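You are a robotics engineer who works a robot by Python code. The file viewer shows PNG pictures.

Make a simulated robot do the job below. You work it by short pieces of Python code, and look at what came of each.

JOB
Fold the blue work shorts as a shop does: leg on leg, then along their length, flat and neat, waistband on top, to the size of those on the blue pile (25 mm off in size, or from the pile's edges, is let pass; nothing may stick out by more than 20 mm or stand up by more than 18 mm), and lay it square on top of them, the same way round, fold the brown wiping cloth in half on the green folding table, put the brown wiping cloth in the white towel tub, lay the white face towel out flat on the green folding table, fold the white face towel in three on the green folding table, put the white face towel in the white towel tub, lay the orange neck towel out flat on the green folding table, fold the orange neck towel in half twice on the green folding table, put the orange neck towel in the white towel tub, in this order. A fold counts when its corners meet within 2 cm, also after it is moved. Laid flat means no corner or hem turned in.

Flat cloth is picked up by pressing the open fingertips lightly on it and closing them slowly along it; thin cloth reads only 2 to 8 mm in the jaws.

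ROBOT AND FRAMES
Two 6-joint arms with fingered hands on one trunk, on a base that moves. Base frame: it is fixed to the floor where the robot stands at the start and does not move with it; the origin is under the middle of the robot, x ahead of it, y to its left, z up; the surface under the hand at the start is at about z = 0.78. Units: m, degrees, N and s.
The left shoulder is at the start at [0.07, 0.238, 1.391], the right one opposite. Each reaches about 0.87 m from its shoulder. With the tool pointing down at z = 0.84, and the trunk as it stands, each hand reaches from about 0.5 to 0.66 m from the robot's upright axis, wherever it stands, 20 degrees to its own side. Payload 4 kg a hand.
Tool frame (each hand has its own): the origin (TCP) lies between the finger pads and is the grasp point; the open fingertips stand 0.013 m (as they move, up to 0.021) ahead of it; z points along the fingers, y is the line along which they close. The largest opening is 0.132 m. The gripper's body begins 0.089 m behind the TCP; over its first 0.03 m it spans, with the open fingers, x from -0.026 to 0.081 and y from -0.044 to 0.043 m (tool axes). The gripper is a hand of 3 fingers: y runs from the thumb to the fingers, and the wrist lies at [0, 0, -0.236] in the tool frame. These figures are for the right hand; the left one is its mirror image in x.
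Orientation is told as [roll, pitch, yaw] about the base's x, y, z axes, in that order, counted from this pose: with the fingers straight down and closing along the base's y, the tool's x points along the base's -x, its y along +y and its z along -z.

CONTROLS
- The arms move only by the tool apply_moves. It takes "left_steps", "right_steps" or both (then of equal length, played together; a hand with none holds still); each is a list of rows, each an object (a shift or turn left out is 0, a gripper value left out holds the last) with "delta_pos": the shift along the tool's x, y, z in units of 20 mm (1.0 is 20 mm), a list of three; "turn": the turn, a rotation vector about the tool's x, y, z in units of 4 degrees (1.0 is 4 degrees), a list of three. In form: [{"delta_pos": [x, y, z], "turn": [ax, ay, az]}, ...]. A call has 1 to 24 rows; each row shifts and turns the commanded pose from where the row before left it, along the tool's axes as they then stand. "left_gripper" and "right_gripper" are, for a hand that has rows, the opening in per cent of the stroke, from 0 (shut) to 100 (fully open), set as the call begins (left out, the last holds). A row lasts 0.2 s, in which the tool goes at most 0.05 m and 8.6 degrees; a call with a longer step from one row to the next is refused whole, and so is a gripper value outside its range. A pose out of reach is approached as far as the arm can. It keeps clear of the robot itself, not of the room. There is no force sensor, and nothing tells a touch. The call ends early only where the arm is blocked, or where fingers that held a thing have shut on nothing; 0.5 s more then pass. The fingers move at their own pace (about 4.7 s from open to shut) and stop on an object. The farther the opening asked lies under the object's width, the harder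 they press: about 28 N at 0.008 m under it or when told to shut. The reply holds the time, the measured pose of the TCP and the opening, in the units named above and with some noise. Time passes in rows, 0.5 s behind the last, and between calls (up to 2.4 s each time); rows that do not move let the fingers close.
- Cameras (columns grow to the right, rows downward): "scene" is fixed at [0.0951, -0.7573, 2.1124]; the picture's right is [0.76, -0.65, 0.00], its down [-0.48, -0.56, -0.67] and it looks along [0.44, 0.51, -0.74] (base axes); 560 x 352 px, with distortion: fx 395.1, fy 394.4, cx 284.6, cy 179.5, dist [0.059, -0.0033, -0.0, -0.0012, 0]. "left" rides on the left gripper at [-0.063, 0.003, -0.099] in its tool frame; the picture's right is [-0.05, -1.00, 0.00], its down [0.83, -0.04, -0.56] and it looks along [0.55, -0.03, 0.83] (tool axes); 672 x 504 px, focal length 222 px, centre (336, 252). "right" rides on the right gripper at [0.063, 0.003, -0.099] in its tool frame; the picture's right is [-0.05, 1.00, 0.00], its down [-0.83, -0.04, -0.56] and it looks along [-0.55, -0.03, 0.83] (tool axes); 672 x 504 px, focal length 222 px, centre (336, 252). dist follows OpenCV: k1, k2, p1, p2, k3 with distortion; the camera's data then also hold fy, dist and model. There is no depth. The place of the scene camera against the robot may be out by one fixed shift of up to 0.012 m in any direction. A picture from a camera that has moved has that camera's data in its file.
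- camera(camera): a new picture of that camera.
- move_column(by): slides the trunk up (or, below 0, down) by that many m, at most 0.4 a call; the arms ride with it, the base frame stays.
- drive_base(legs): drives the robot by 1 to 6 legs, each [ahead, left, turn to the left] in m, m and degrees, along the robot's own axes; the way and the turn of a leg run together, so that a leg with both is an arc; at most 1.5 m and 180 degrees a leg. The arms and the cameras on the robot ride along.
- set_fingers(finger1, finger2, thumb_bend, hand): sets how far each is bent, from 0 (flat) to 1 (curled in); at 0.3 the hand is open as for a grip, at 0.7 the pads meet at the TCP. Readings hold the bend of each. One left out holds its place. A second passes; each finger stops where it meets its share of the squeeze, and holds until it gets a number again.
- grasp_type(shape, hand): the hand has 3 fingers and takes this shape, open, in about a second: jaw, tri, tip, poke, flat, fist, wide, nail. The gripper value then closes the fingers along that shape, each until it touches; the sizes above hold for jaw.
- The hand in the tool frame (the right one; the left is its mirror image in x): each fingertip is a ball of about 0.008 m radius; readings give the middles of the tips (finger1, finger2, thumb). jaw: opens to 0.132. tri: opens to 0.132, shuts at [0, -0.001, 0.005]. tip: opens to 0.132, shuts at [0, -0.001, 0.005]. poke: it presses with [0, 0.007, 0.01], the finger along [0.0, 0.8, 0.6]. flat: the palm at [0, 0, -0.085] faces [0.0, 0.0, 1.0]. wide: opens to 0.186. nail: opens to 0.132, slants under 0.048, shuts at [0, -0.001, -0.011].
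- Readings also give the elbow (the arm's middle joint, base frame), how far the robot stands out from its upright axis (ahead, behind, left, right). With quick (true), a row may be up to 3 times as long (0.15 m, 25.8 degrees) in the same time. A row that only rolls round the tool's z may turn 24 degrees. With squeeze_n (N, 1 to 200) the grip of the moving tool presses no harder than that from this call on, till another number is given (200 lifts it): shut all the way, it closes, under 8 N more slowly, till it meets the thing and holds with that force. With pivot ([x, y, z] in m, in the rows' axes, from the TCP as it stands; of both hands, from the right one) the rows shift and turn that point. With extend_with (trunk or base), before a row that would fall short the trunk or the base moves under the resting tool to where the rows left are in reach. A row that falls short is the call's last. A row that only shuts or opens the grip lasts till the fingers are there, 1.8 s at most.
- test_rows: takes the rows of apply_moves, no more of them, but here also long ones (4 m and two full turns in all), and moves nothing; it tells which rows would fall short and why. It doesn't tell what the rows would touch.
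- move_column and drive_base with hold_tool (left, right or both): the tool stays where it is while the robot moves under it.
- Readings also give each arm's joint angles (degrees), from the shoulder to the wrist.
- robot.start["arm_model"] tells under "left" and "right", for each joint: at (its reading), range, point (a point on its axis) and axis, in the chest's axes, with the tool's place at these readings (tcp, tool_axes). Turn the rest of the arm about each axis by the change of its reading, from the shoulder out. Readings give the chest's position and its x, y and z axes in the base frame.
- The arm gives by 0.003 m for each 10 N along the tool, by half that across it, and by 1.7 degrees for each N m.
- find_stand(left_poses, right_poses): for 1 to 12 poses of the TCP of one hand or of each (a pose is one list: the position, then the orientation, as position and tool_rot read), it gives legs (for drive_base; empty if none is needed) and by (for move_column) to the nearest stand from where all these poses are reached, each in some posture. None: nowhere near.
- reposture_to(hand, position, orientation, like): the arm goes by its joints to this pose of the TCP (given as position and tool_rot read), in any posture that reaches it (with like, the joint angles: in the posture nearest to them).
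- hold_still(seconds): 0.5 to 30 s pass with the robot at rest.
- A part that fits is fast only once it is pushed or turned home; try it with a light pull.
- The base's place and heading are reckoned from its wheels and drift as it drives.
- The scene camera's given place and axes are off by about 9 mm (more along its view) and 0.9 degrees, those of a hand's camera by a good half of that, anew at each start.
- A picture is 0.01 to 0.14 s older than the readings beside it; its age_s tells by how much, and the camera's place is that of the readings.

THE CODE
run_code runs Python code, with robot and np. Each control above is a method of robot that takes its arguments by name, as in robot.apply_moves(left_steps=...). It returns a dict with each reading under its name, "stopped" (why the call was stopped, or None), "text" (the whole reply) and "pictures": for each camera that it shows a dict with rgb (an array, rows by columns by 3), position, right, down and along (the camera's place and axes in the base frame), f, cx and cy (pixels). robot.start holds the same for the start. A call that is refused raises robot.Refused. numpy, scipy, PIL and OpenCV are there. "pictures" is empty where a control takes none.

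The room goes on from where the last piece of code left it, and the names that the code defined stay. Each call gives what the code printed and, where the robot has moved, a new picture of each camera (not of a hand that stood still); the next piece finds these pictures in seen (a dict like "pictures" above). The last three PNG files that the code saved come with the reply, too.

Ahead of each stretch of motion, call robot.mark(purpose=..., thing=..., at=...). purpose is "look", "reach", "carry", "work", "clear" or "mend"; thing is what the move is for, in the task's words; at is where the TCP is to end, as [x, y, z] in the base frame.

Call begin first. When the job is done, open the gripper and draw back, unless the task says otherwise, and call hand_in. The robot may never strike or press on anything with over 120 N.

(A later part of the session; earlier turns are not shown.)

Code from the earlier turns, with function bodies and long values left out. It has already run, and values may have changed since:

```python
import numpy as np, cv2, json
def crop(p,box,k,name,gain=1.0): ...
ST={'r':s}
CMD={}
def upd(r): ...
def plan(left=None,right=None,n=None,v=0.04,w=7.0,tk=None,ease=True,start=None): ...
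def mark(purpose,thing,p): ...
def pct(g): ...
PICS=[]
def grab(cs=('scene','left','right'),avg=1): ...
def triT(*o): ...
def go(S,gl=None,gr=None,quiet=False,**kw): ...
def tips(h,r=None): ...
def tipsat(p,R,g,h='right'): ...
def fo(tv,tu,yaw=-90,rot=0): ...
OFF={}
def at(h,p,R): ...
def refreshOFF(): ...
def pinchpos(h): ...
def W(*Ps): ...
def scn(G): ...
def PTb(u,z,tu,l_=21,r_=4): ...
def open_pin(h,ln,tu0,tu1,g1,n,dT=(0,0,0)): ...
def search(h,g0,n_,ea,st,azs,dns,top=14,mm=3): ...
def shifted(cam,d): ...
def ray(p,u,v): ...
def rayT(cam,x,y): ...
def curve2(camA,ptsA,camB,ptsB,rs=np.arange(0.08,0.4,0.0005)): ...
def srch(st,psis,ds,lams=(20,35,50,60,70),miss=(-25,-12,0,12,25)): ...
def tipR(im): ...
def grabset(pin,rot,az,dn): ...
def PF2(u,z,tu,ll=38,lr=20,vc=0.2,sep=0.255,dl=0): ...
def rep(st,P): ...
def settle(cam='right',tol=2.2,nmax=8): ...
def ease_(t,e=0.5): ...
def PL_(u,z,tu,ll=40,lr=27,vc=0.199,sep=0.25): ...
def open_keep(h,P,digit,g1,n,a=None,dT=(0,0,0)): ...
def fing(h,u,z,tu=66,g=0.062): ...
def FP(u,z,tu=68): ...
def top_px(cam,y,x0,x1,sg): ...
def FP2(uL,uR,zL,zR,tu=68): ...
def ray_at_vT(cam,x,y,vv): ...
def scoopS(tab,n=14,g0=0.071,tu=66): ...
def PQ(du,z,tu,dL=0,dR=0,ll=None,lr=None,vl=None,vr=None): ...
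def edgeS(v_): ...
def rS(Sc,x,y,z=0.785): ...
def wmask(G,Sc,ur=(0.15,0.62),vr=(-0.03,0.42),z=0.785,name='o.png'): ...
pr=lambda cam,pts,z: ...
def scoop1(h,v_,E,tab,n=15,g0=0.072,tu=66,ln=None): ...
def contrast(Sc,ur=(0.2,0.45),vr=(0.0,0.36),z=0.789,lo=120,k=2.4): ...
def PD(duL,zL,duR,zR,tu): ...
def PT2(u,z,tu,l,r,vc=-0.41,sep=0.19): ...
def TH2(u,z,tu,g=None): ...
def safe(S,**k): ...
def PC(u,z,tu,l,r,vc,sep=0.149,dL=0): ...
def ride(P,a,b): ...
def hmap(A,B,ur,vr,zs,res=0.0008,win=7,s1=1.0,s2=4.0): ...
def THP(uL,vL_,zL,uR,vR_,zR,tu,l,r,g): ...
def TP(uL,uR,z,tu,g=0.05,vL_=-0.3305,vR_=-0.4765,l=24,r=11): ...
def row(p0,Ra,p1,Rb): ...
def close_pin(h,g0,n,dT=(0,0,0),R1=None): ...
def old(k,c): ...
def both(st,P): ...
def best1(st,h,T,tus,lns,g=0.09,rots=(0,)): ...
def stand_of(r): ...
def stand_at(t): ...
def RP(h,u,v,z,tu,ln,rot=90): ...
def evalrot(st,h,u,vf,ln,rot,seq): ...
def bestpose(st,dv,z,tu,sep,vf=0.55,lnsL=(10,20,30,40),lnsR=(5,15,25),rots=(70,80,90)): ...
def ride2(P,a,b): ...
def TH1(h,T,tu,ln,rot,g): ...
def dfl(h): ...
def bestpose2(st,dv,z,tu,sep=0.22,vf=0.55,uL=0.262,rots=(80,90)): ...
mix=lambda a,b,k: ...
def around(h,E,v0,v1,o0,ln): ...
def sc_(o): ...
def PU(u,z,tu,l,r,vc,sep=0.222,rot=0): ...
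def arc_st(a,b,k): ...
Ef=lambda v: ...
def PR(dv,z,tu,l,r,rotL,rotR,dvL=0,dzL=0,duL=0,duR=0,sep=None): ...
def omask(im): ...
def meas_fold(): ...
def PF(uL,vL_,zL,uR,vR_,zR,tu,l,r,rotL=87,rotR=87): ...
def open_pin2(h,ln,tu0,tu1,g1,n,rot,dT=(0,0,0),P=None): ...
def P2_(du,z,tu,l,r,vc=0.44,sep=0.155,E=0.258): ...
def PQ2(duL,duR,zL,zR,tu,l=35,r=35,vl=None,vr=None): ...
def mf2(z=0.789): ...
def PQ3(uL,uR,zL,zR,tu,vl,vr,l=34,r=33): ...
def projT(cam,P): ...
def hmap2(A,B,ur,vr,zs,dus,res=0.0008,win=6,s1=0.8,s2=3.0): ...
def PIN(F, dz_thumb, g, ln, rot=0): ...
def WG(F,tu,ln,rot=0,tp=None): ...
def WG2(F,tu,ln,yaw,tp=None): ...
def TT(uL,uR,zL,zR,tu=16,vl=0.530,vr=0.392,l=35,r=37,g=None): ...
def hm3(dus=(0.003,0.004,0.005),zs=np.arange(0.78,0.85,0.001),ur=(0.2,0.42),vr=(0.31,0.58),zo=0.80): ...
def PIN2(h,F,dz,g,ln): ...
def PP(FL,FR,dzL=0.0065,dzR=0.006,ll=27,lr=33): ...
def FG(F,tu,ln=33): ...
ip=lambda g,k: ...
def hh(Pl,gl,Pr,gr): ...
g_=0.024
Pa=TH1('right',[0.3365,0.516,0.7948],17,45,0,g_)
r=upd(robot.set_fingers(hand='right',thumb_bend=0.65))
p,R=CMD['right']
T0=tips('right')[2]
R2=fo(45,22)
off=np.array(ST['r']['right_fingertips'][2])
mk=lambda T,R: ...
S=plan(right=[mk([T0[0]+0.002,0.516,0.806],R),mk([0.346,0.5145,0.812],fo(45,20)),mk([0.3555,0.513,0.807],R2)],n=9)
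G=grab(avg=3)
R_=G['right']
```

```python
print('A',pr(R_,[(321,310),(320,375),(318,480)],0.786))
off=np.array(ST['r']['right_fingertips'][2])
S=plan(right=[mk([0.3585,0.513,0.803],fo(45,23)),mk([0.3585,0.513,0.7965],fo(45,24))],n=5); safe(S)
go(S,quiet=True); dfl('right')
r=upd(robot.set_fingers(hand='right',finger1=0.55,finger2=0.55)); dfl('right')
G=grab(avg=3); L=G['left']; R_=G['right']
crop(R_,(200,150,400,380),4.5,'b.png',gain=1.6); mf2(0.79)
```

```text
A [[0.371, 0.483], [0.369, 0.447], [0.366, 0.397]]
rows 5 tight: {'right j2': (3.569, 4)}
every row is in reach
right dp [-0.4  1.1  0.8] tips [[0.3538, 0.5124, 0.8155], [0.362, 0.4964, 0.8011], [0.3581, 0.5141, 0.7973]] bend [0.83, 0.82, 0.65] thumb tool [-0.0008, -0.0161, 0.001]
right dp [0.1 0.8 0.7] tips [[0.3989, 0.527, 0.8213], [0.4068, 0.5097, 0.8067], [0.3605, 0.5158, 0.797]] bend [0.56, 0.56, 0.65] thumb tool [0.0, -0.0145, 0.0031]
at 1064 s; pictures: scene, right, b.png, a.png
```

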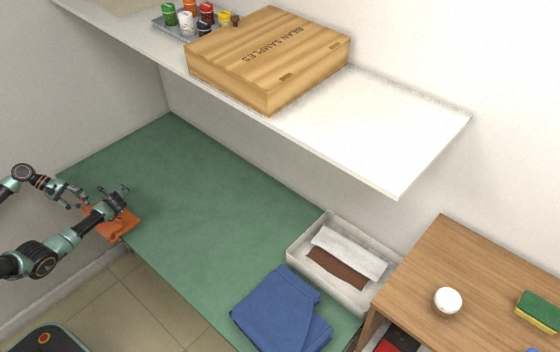

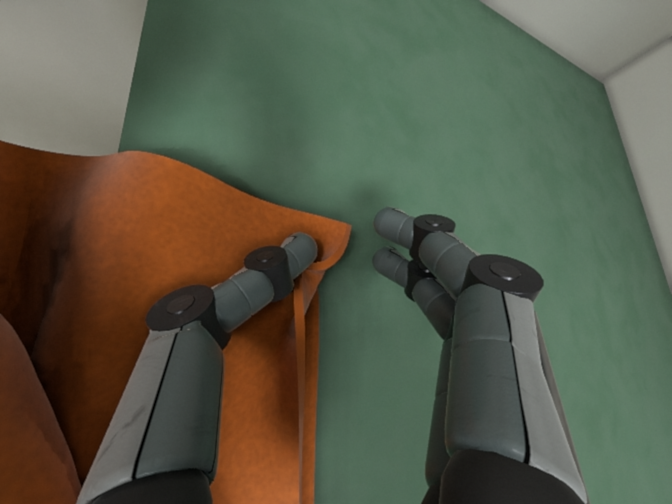

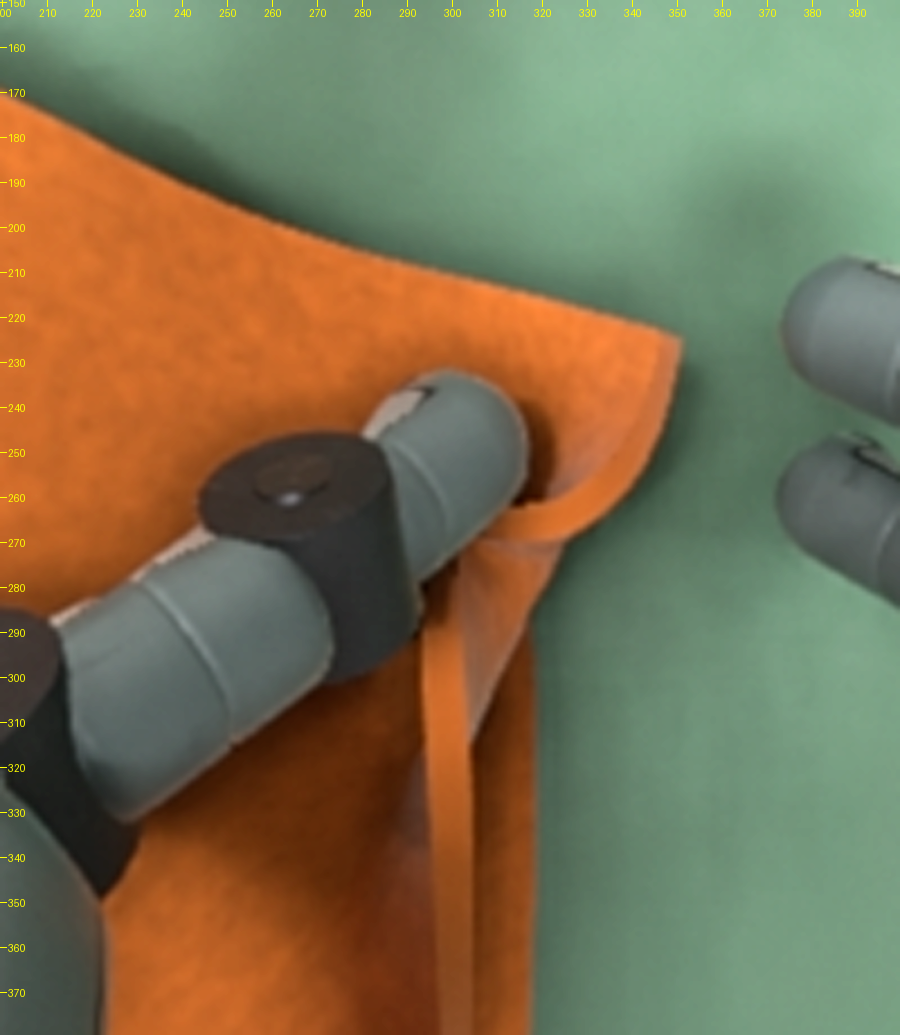

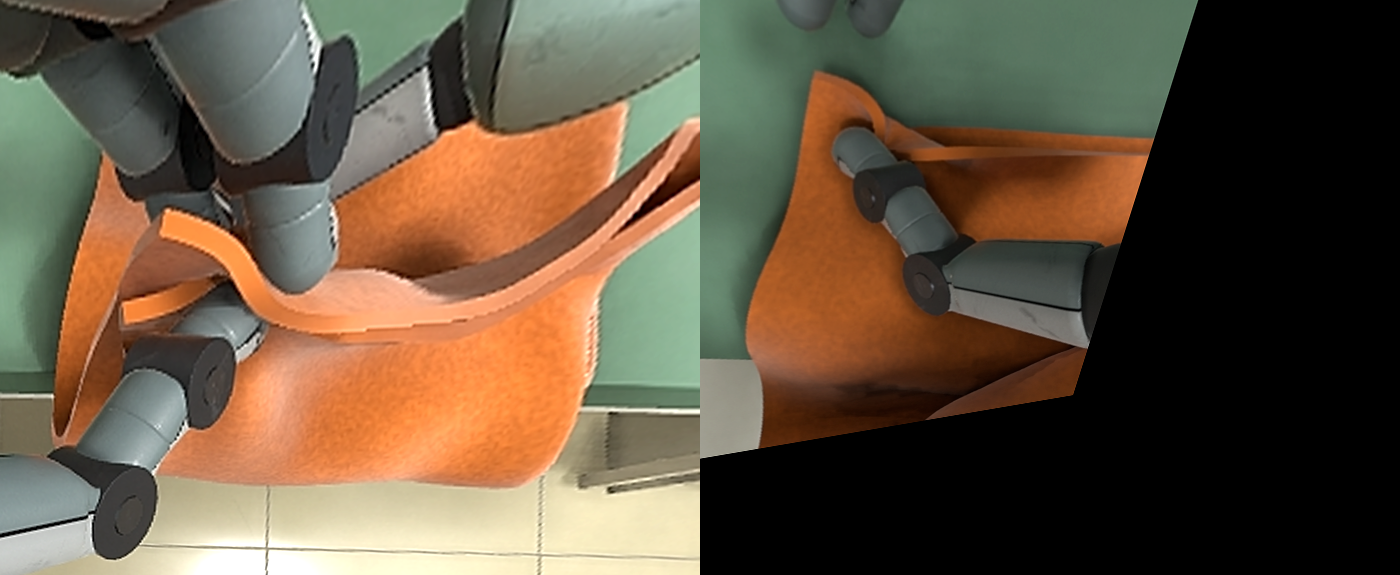

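```python
off=np.array(ST['r']['right_fingertips'][2])
S=plan(right=[mk([0.359,0.517,0.808],fo(45,23)),mk([0.354,0.505,0.835],fo(44,20)),mk([0.352,0.47,0.85],fo(42,17))],n=9); safe(S)
go(S,quiet=True); dfl('right')
G=grab(avg=3); L=G['left']; R_=G['right']
crop(R_,(240,130,380,290),6,'b.png',gain=1.6); mf2(0.79)
```

```text
rows 9 tight: {'right j2': (2.92, 2)}
every row is in reach
right dp [-0.7  0.2 -0. ] tips [[0.3948, 0.4805, 0.8705], [0.3984, 0.4635, 0.8543], [0.3489, 0.4713, 0.8491]] bend [0.55, 0.55, 0.65] thumb tool [0.0008, -0.0171, 0.0039]
at 1067 s; pictures: scene, right, b.png, a.png
```

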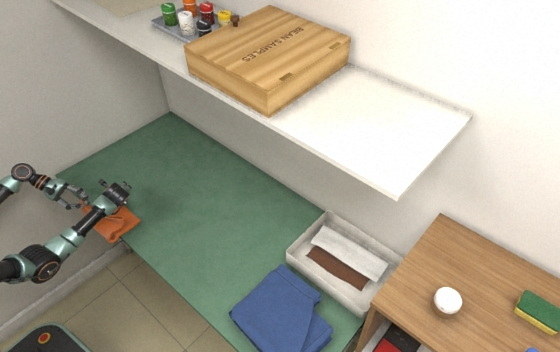

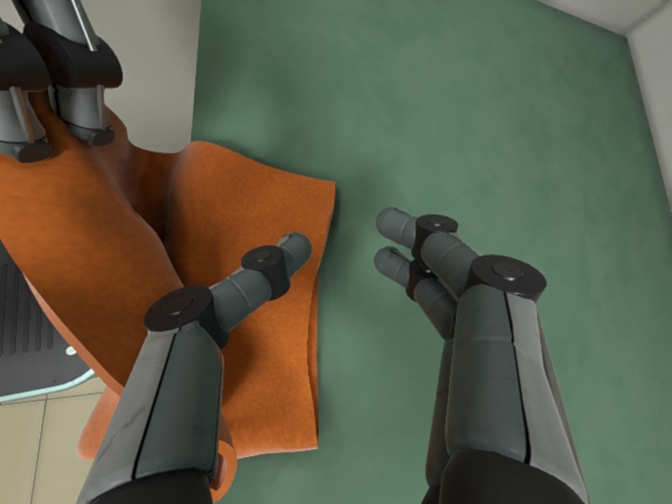

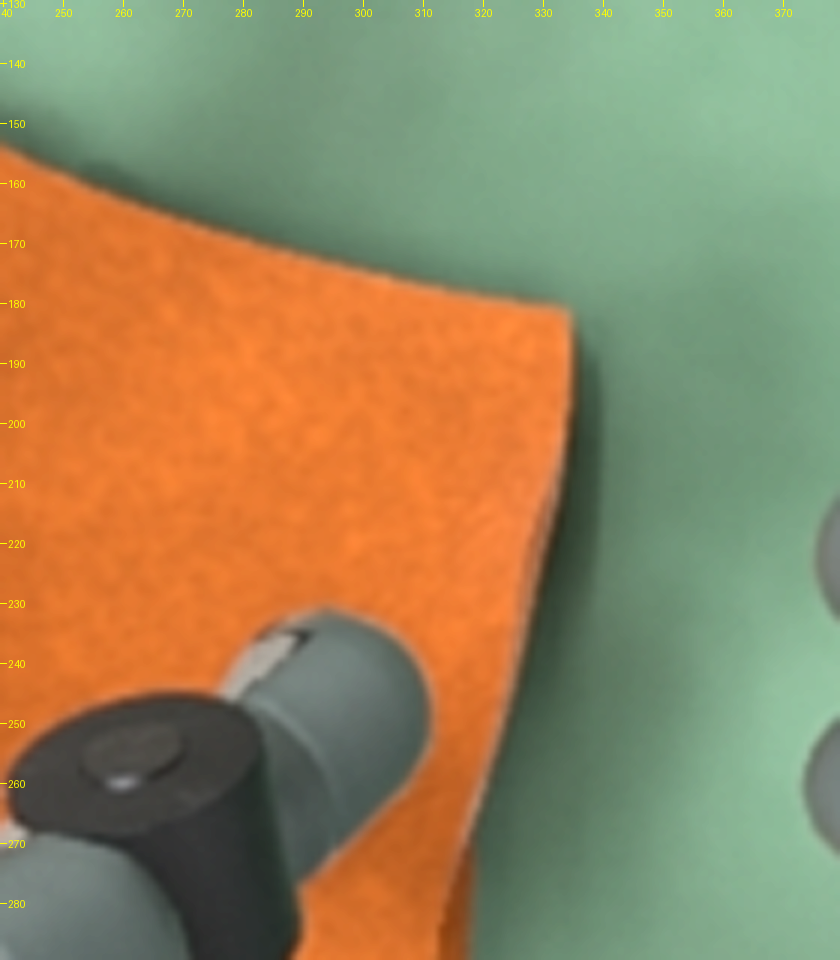

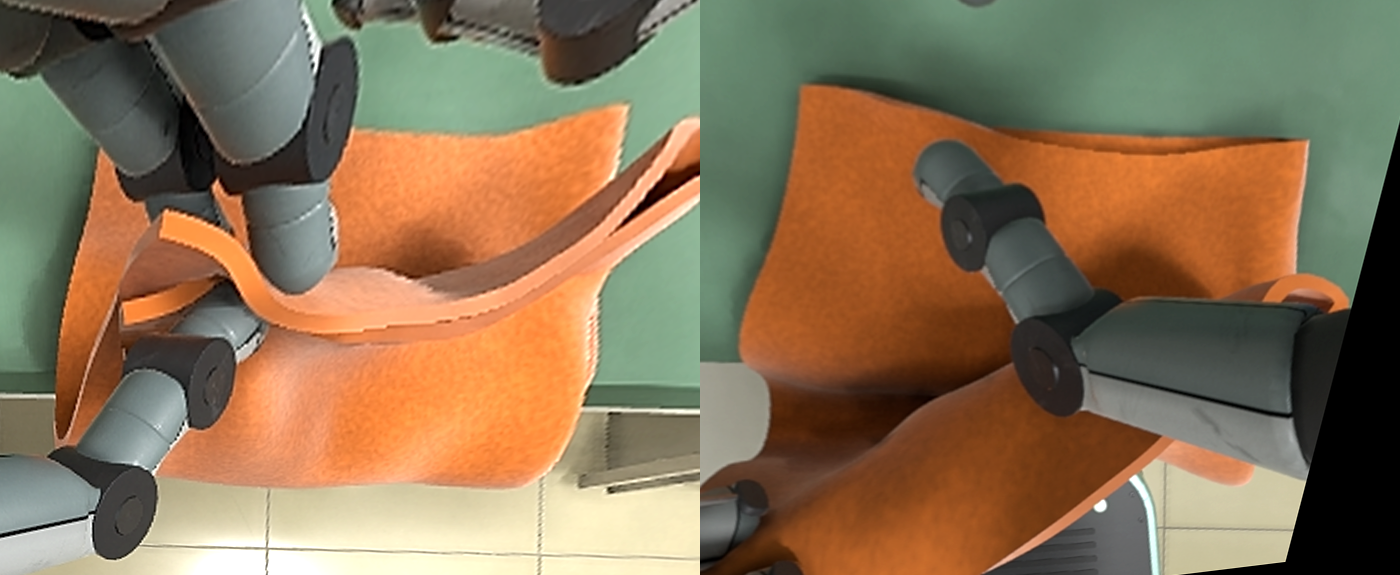

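```python
print('B',pr(R_,[(334.5,181)],0.791),'A',pr(R_,[(317.5,275),(317,330),(317,400)],0.786),'right base corner',pr(R_,[(317,448)],0.793))
Pa=TH1('right',[0.352,0.43,0.885],16,38,0,0.04); Pb=TH1('right',[0.315,0.375,0.90],18,35,0,0.06)
S=plan(right=[Pa,Pb],v=0.025); safe(S)
mark('mend','orange neck towel: take right corner of top pair',[0.30,0.36,0.85])
go(S,gr=pct(0.06),quiet=True); dfl('right')
G=grab(avg=3); L=G['left']; R_=G['right']
crop(R_,(180,130,400,330),4.5,'b.png',gain=1.5); crop(L,(260,50,440,230),5,'c.png',gain=1.1)
```

```text
B [[0.386, 0.54]] A [[0.369, 0.46], [0.367, 0.417], [0.366, 0.366]] right base corner [[0.363, 0.339]]
rows 7 tight: {'right j2': (6.837, 0)}
every row is in reach
right dp [-0.9  0.7 -0.1] tips [[0.3847, 0.3869, 0.9284], [0.3897, 0.3665, 0.9168], [0.3139, 0.3763, 0.9001]] bend [0.52, 0.52, 0.52] thumb tool [0.0007, -0.0387, 0.004]
at 1069 s; pictures: scene, right, b.png, c.png
```

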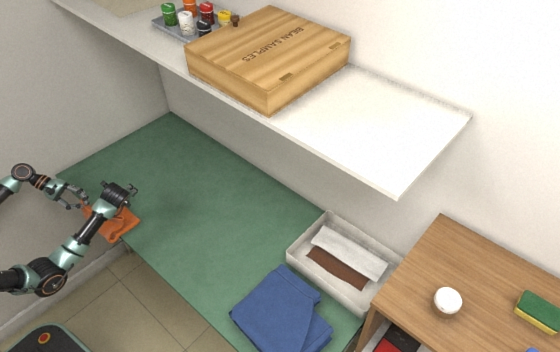

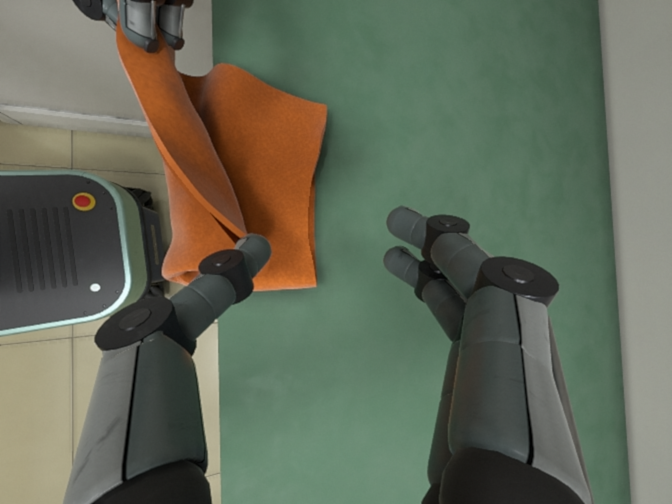

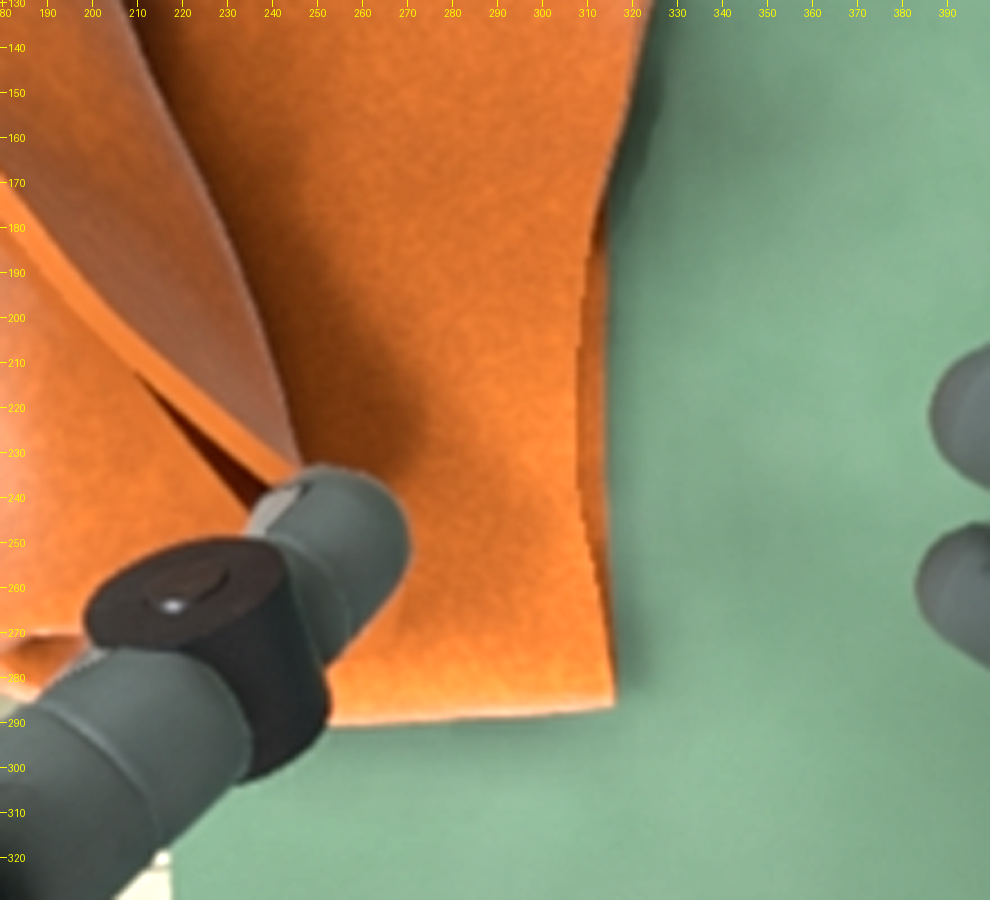

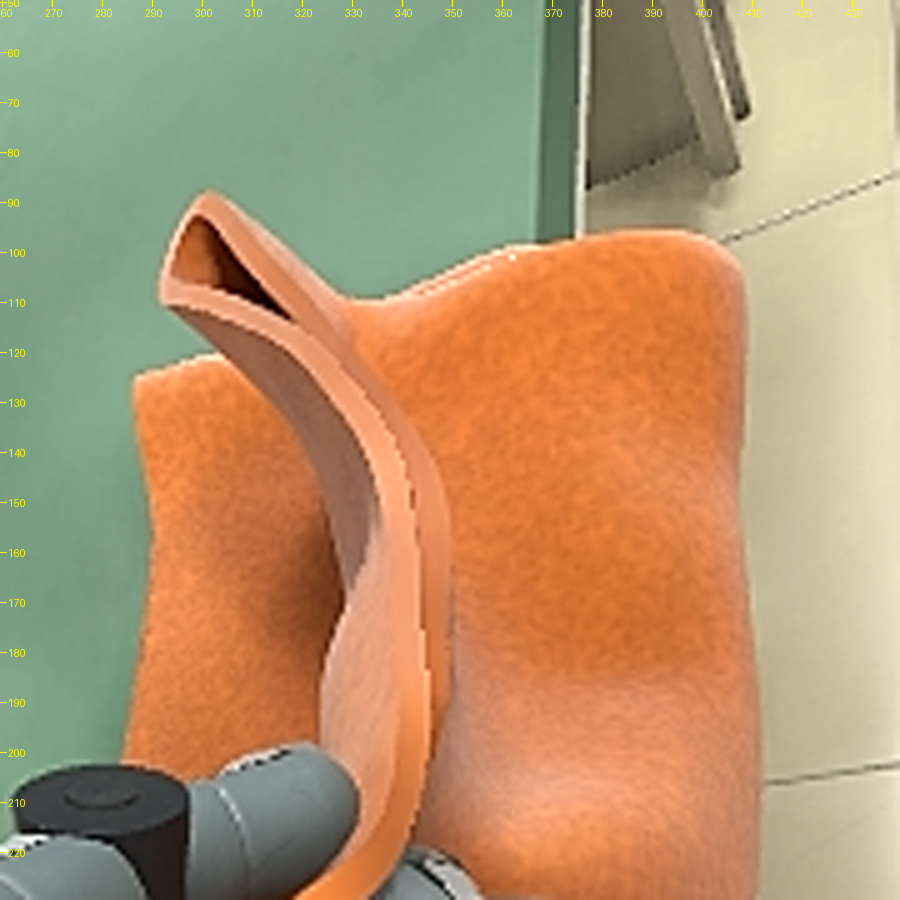

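```python
def curve(c1,pts1,c2,pts2,n=60):
    q=np.array(pts2,float); t=np.r_[0,np.cumsum(np.linalg.norm(np.diff(q,axis=0),axis=1))]; tt=np.linspace(0,t[-1],n)
    Q=np.c_[np.interp(tt,t,q[:,0]),np.interp(tt,t,q[:,1])]; out=[]
    for p in pts1:
        best=min((triT((c1,*p),(c2,*x)) for x in Q),key=lambda o:o[1].max()); out.append((best[0].round(3).tolist(),float(best[1].max())))
    return out
Rp=old(len(PICS)-2,'right')
crop(Rp,(170,400,270,504),7,'b.png',gain=1.5)
print(curve(L,[(305,111),(315,116),(325,126),(333,139),(339,158)],R_,[(255,243),(245,235),(228,222),(210,208),(195,192),(180,172),(163,148),(150,125)]))
print(triT((L,301,89),(Rp,222,497)),triT((L,292,108),(Rp,234,450)))
print('scene',triT((L,301,89),(scn(G),124,217.5)))
crop(G['scene'],(70,180,160,260),10,'c.png',gain=1.2)
```

```text
[([0.3, 0.393, 0.844], 0.0), ([0.26, 0.446, 0.879], 0.0), ([0.285, 0.406, 0.834], 0.0), ([0.289, 0.402, 0.814], 0.0001), ([0.305, 0.391, 0.774], 0.0011)]
(array([0.312 , 0.3574, 0.8384]), array([0.0003, 0.0003])) (array([0.3176, 0.3784, 0.8418]), array([0.0003, 0.0003]))
scene (array([0.3113, 0.3437, 0.8274]), array([0.0088, 0.0088]))
at 1069 s; pictures: b.png, c.png
```

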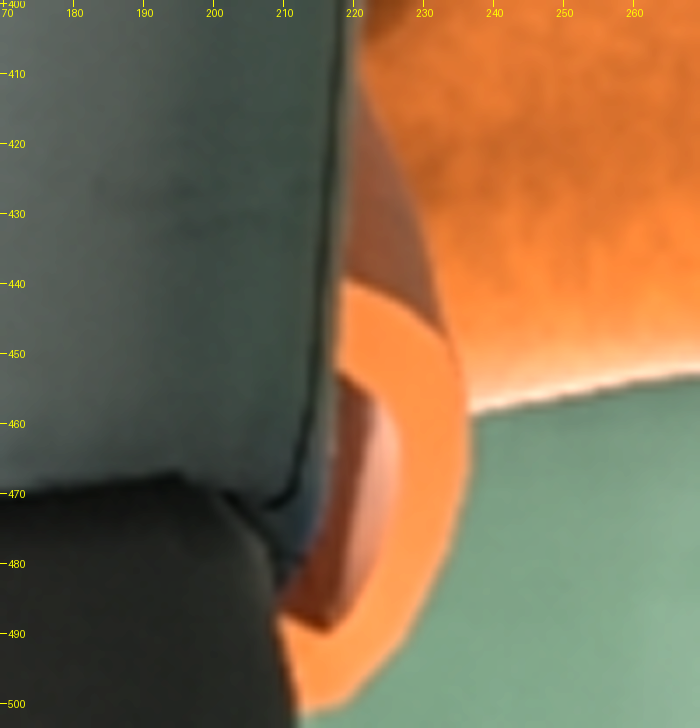

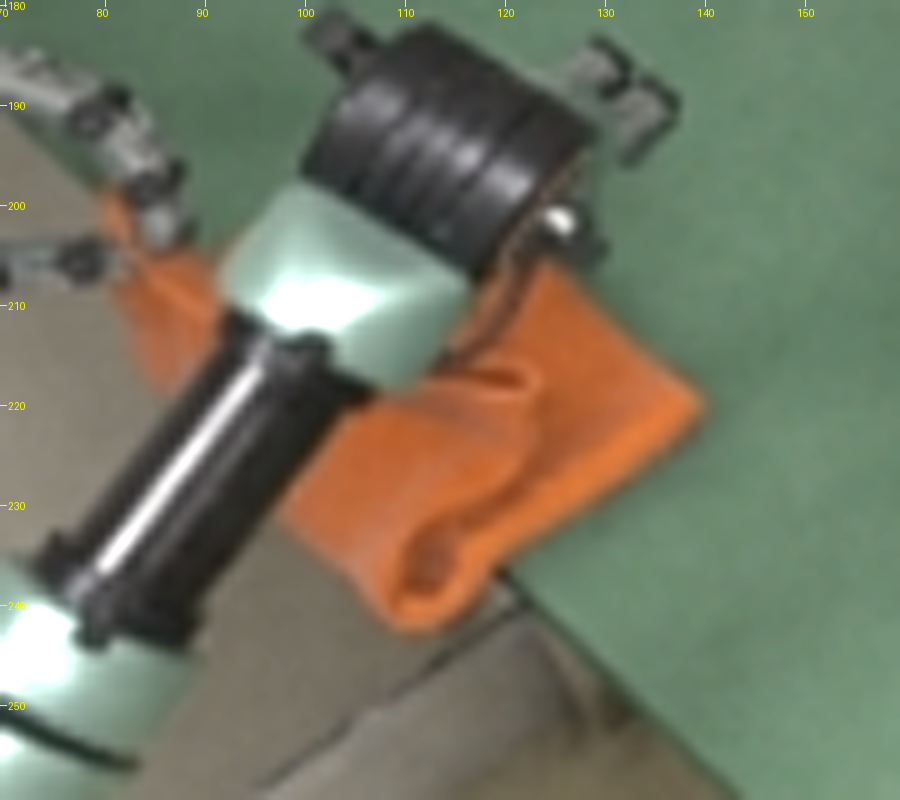

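```python
def CP(h,c,ln,tu,rot=0):
    R=fo(-ln if h=='left' else ln,tu,rot=rot); return np.array(c,float)-R@[0,0,0.005],R
Pa=CP('right',[0.307,0.374,0.875],34,8); Pb=CP('right',[0.305,0.376,0.845],33,3); Pc=CP('right',[0.305,0.377,0.8215],33,1)
S=plan(right=[Pa,Pb,Pc],v=0.02); safe(S); print(tipsat(*Pc,0.05).round(3))
go(S,gr=pct(0.05),quiet=True); dfl('right')
G=grab(avg=3); L=G['left']; R_=G['right']
crop(R_,(240,150,420,330),5,'b.png',gain=1.5); crop(L,(240,30,440,200),5,'c.png',gain=1.1)
```

```text
rows 7 tight: {'right j2': (11.481, 2)}
every row is in reach
[[0.337 0.387 0.829]
 [0.338 0.367 0.816]
 [0.271 0.376 0.822]]
right dp [-1.   0.6 -0.8] tips [[0.3371, 0.3876, 0.8283], [0.3373, 0.3683, 0.8146], [0.2697, 0.3775, 0.8214]] bend [0.55, 0.55, 0.55] thumb tool [0.0008, -0.0343, 0.0039]
at 1070 s; pictures: scene, right, b.png, c.png
```

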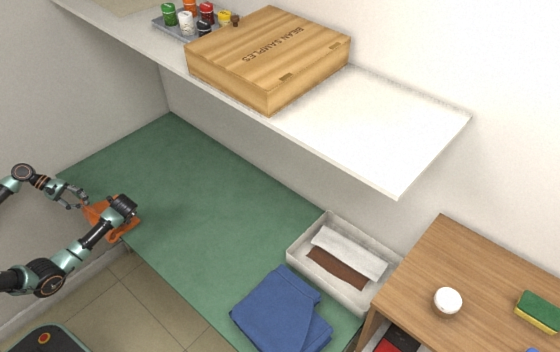

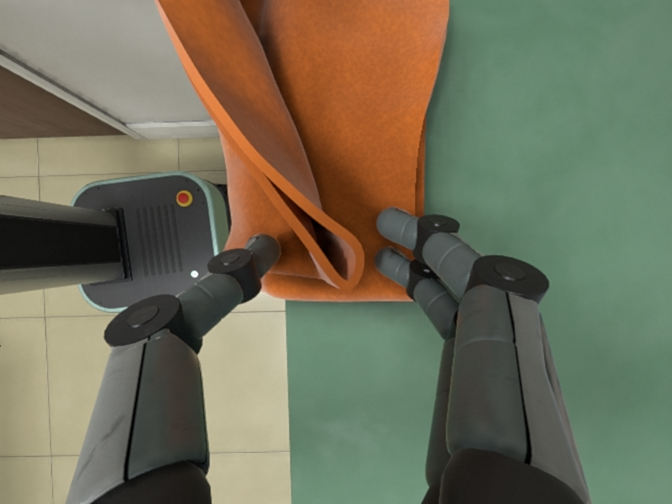

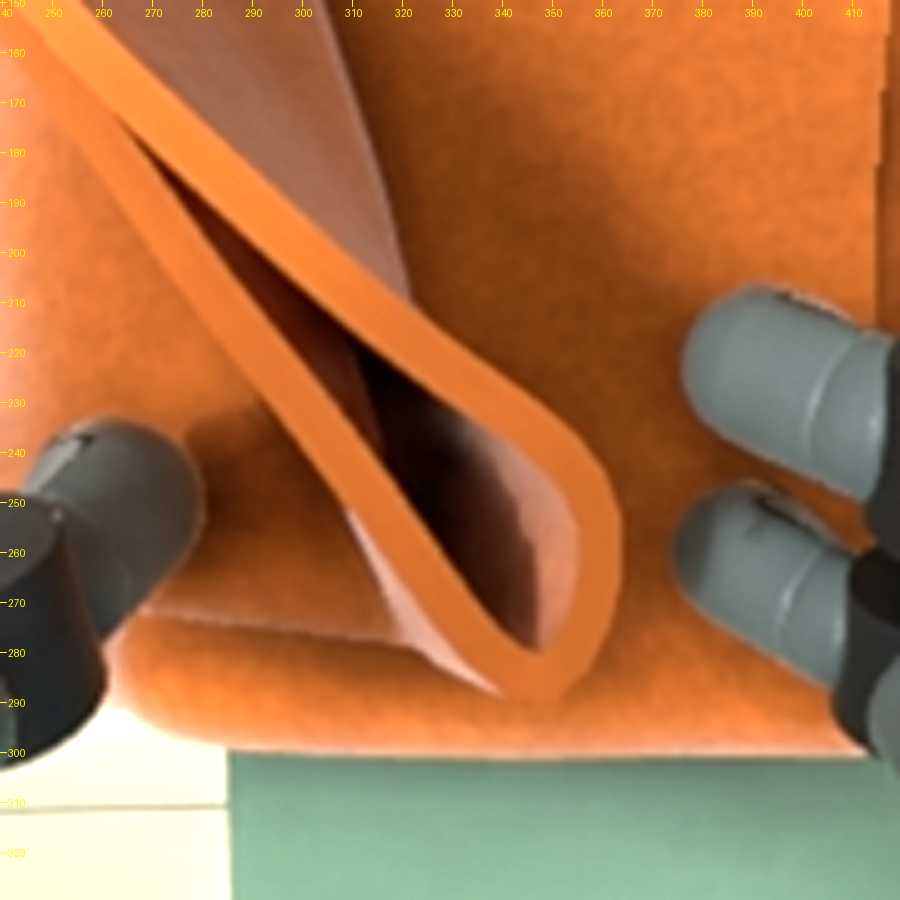

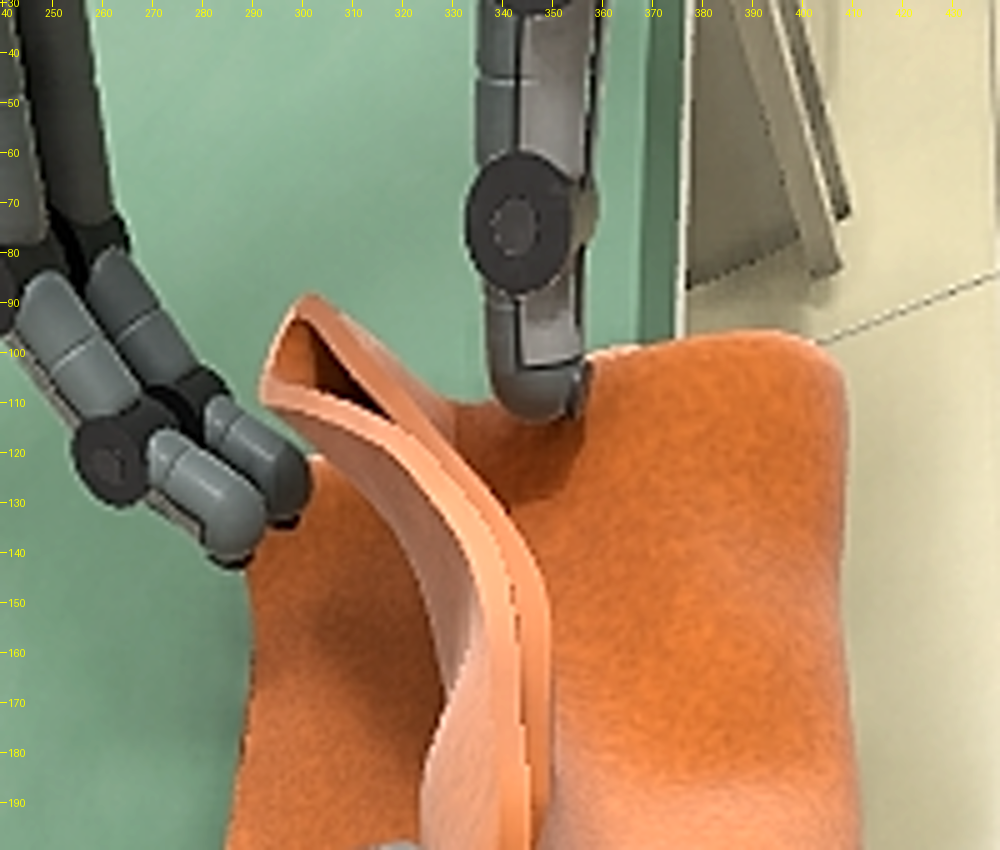

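```python
Pd=CP('right',[0.305,0.378,0.823],33,1)
S=plan(right=[Pd],n=11); safe(S); go(S,gr=0,quiet=True); dfl('right'); refreshOFF(); print(OFF,ST['r']['right_finger_gap'])
def PQ4(Lp,Rp_,tl,tr,l=40,r=35): return {'left':at('left',Lp,fo(-l,tl)),'right':at('right',Rp_,fo(r,tr))}
Ws=[PQ4([0.262,0.516,0.885],[0.29,0.372,0.86],28,10,44,34),PQ4([0.265,0.518,0.925],[0.272,0.366,0.912],22,18,42,35)]
S=plan(**W(*Ws),v=0.014); safe(S)
mark('work','orange neck towel: second fold again',[0.337,0.365,0.812])
go(S,quiet=True); print(pinchpos('left'),pinchpos('right'))
G=grab(avg=3); L=G['left']; R_=G['right']
mf2(0.79); crop(G['scene'],(70,170,170,270),9,'c.png',gain=1.2)
```

```text
rows 11 tight: {'right j2': (11.77, 10)}
every row is in reach
right dp [-0.9 -0.2 -0.5] tips [[0.3092, 0.3883, 0.8289], [0.3089, 0.368, 0.8159], [0.291, 0.3776, 0.822]] bend [0.71, 0.71, 0.69] thumb tool [-0.0003, -0.0132, 0.0051]
{'left': array([0.0002  , 0.001075, 0.00475 ]), 'right': array([-0.000075, -0.00415 ,  0.0052  ])} 0.0
rows 10 tight: {'left j2': (6.3, 6), 'right j2': (9.326, 9)}
every row is in reach
[0.2645 0.5178 0.9252] [0.2713 0.3663 0.912 ]
at 1078 s; pictures: scene, right, left, a.png, c.png
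```

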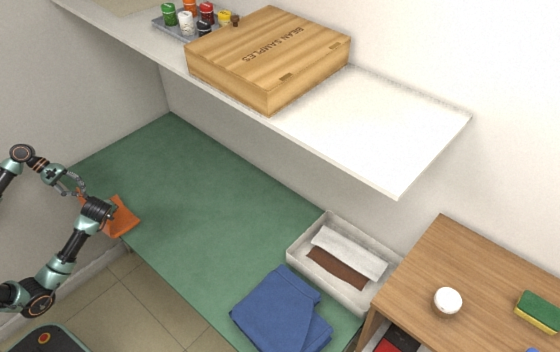

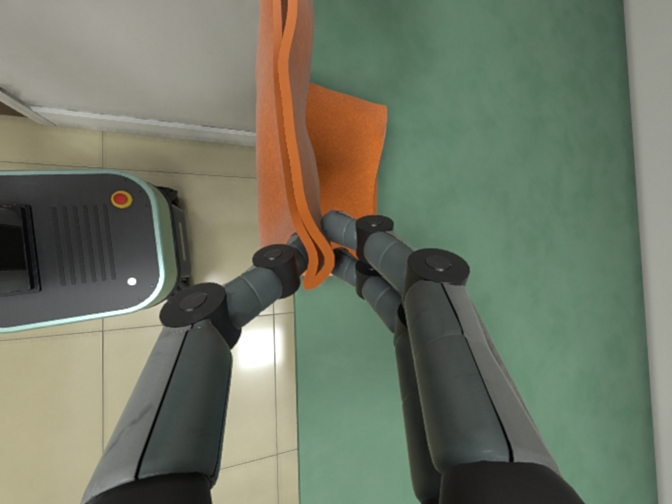

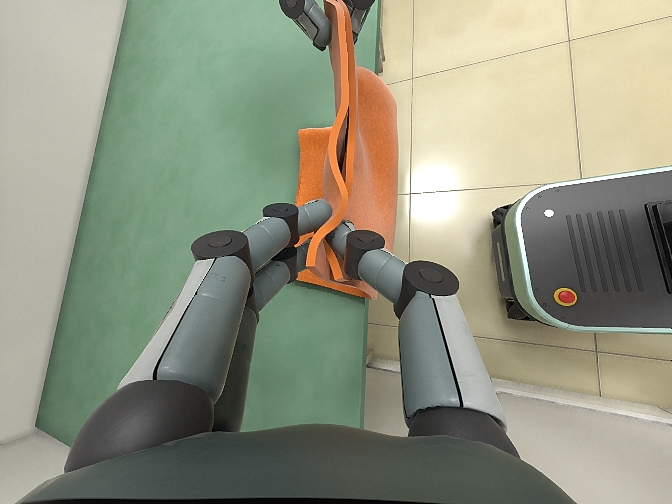

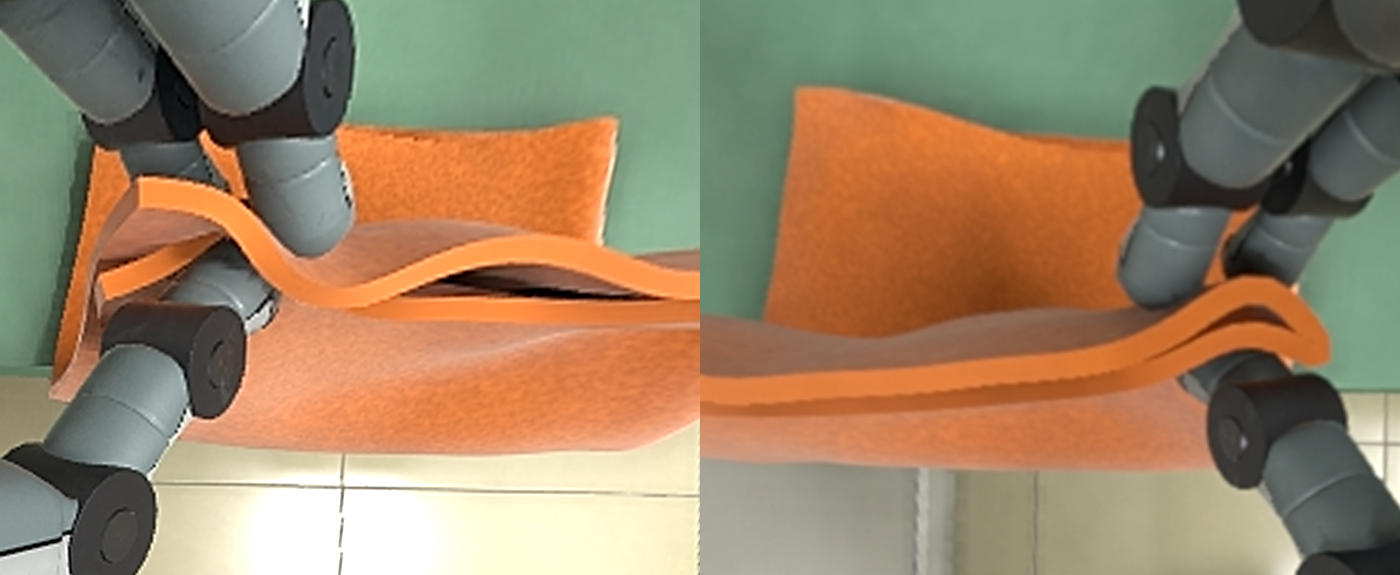

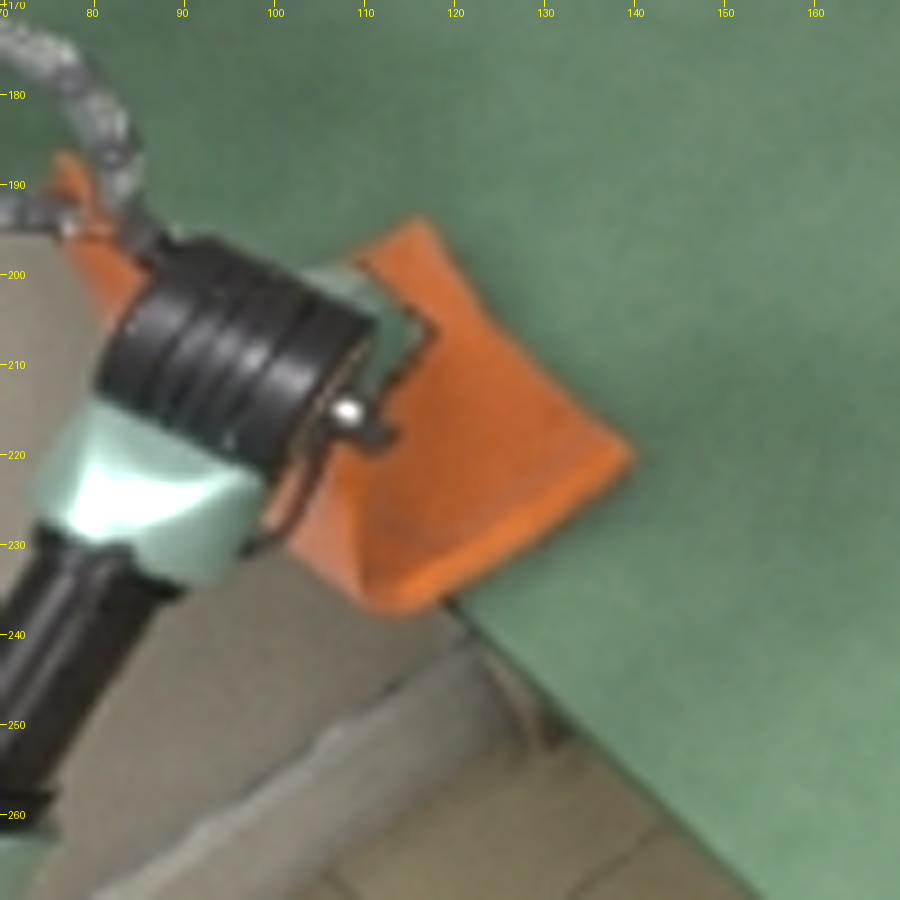

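```python
print('B',pr(R_,[(386.5,105.5)],0.791))
S=plan(**W(PQ4([0.266,0.518,0.957],[0.272,0.366,0.938],22,18,42,35)),v=0.01); safe(S)
go(S,quiet=True); print(pinchpos('left'),pinchpos('right'))
G=grab(avg=3); L=G['left']; R_=G['right']
mf2(0.79); crop(R_,(300,90,420,250),6,'b.png',gain=1.5); crop(L,(270,230,410,330),6,'c.png',gain=1.2)
```

```text
B [[0.385, 0.541]]
rows 5 tight: {'left j2': (6.704, 0), 'right j2': (9.402, 0)}
every row is in reach
[0.2659 0.5171 0.957 ] [0.2716 0.366  0.9378]
at 1079 s; pictures: scene, right, left, a.png, b.png, c.png
```

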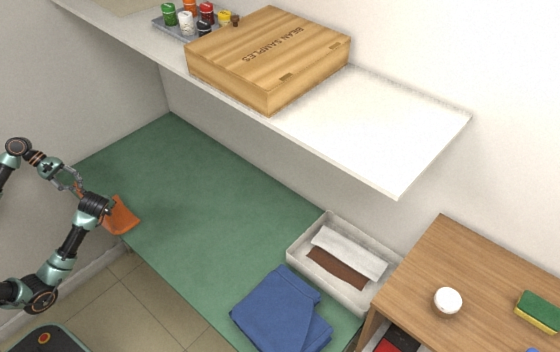

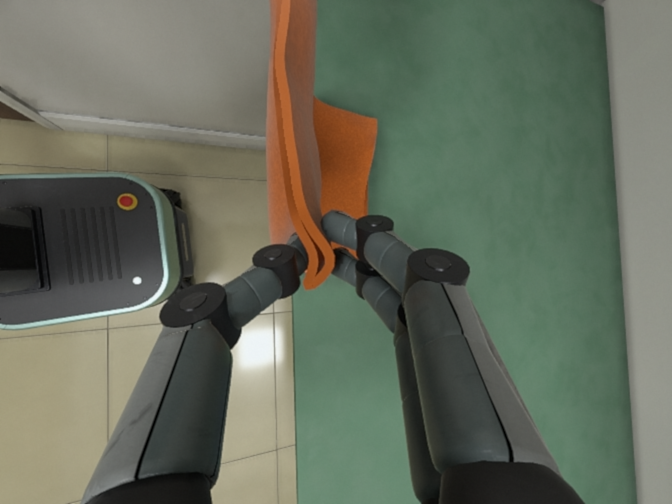

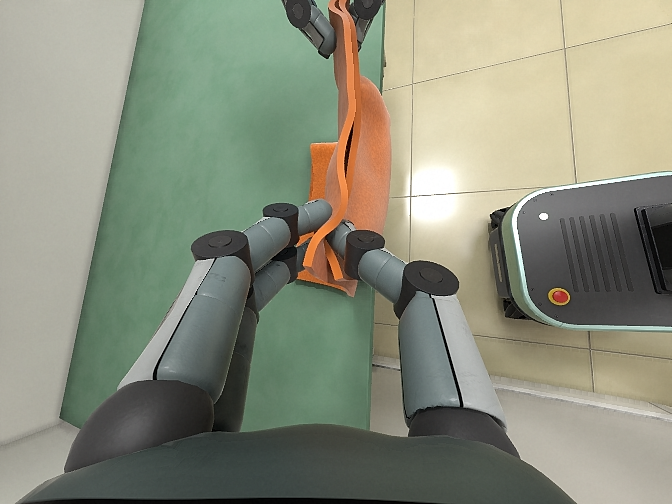

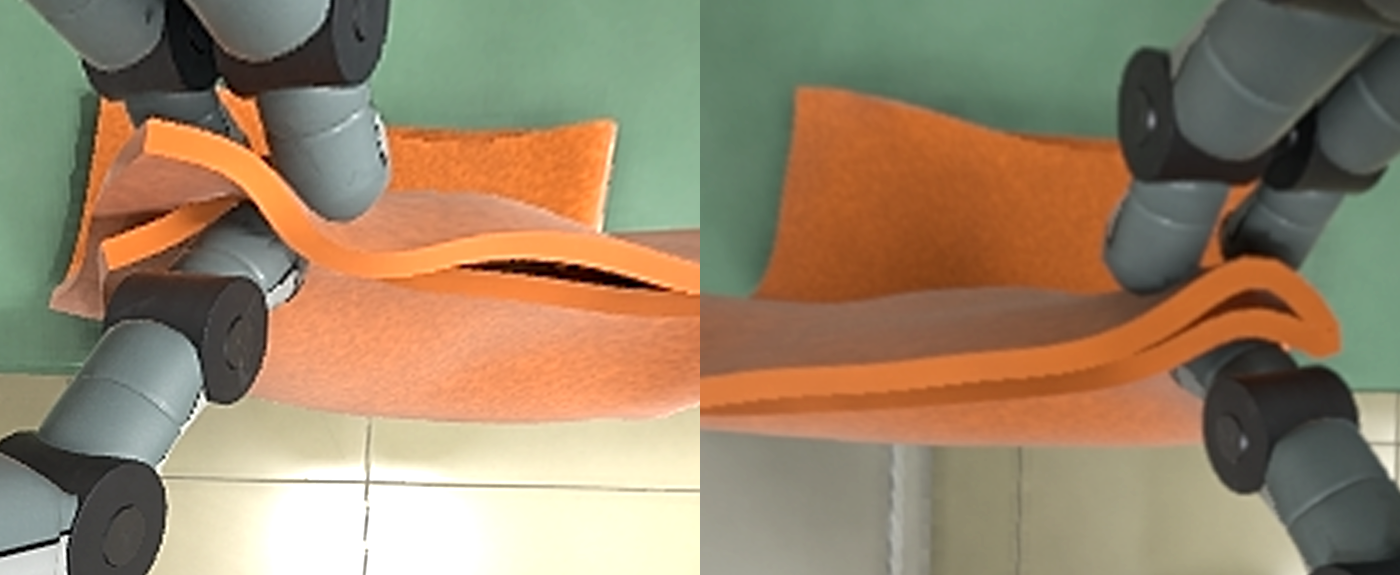

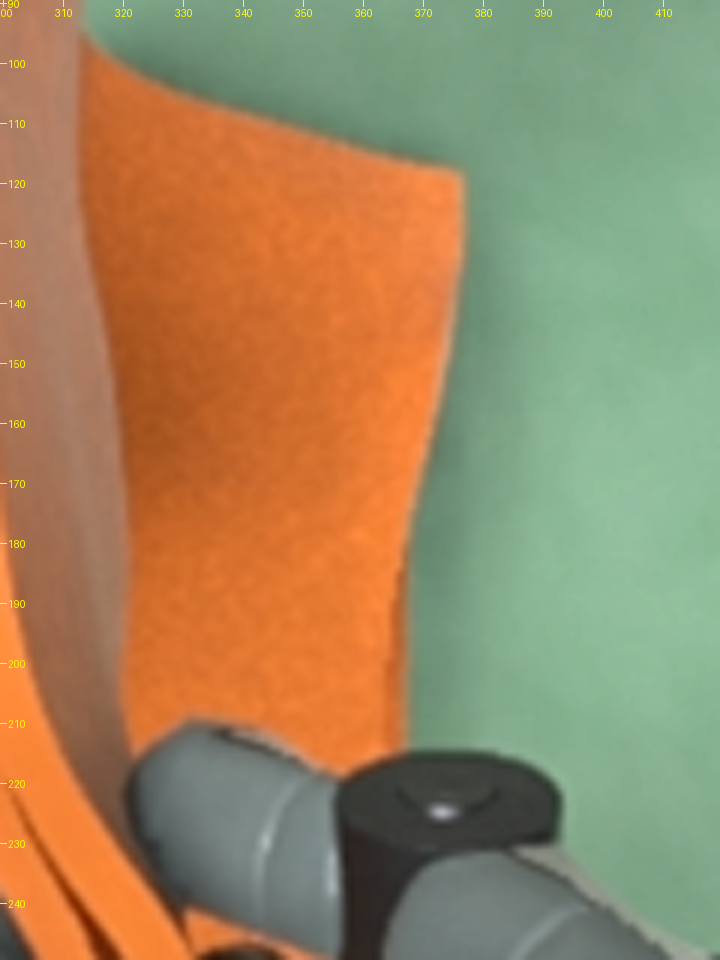

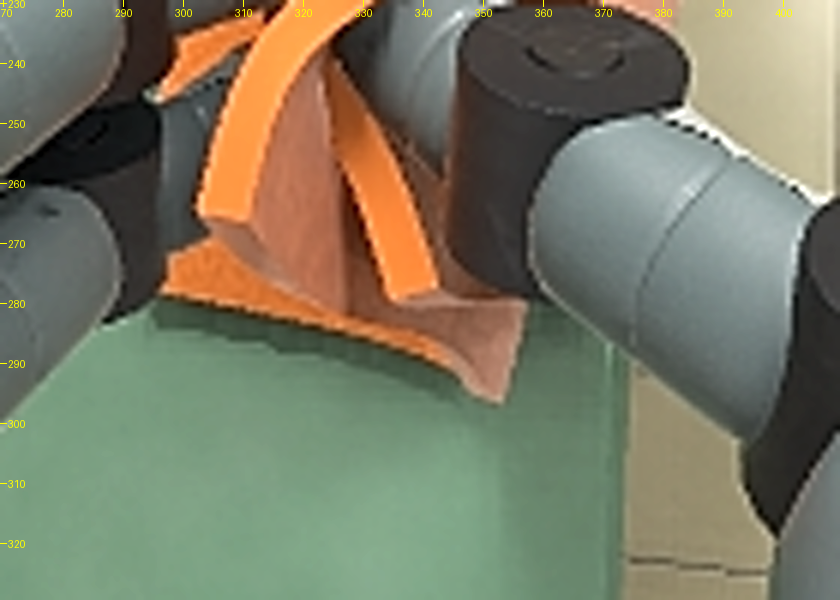

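```python
S=plan(**W(PQ4([0.264,0.518,0.978],[0.272,0.366,0.953],22,18,42,35)),v=0.008); safe(S)
go(S,quiet=True); print(pinchpos('left'),pinchpos('right'))
G=grab(avg=3); L=G['left']; R_=G['right']
mf2(0.79); crop(R_,(300,100,420,260),6,'b.png',gain=1.5)
```

```text
rows 4 tight: {'left j2': (7.358, 0), 'right j2': (10.058, 0), 'right j5': (10.3, 3), 'left j5': (11.034, 3)}
every row is in reach
[0.2638 0.5172 0.9785] [0.271 0.366 0.953]
at 1081 s; pictures: scene, right, left, a.png, b.png
```

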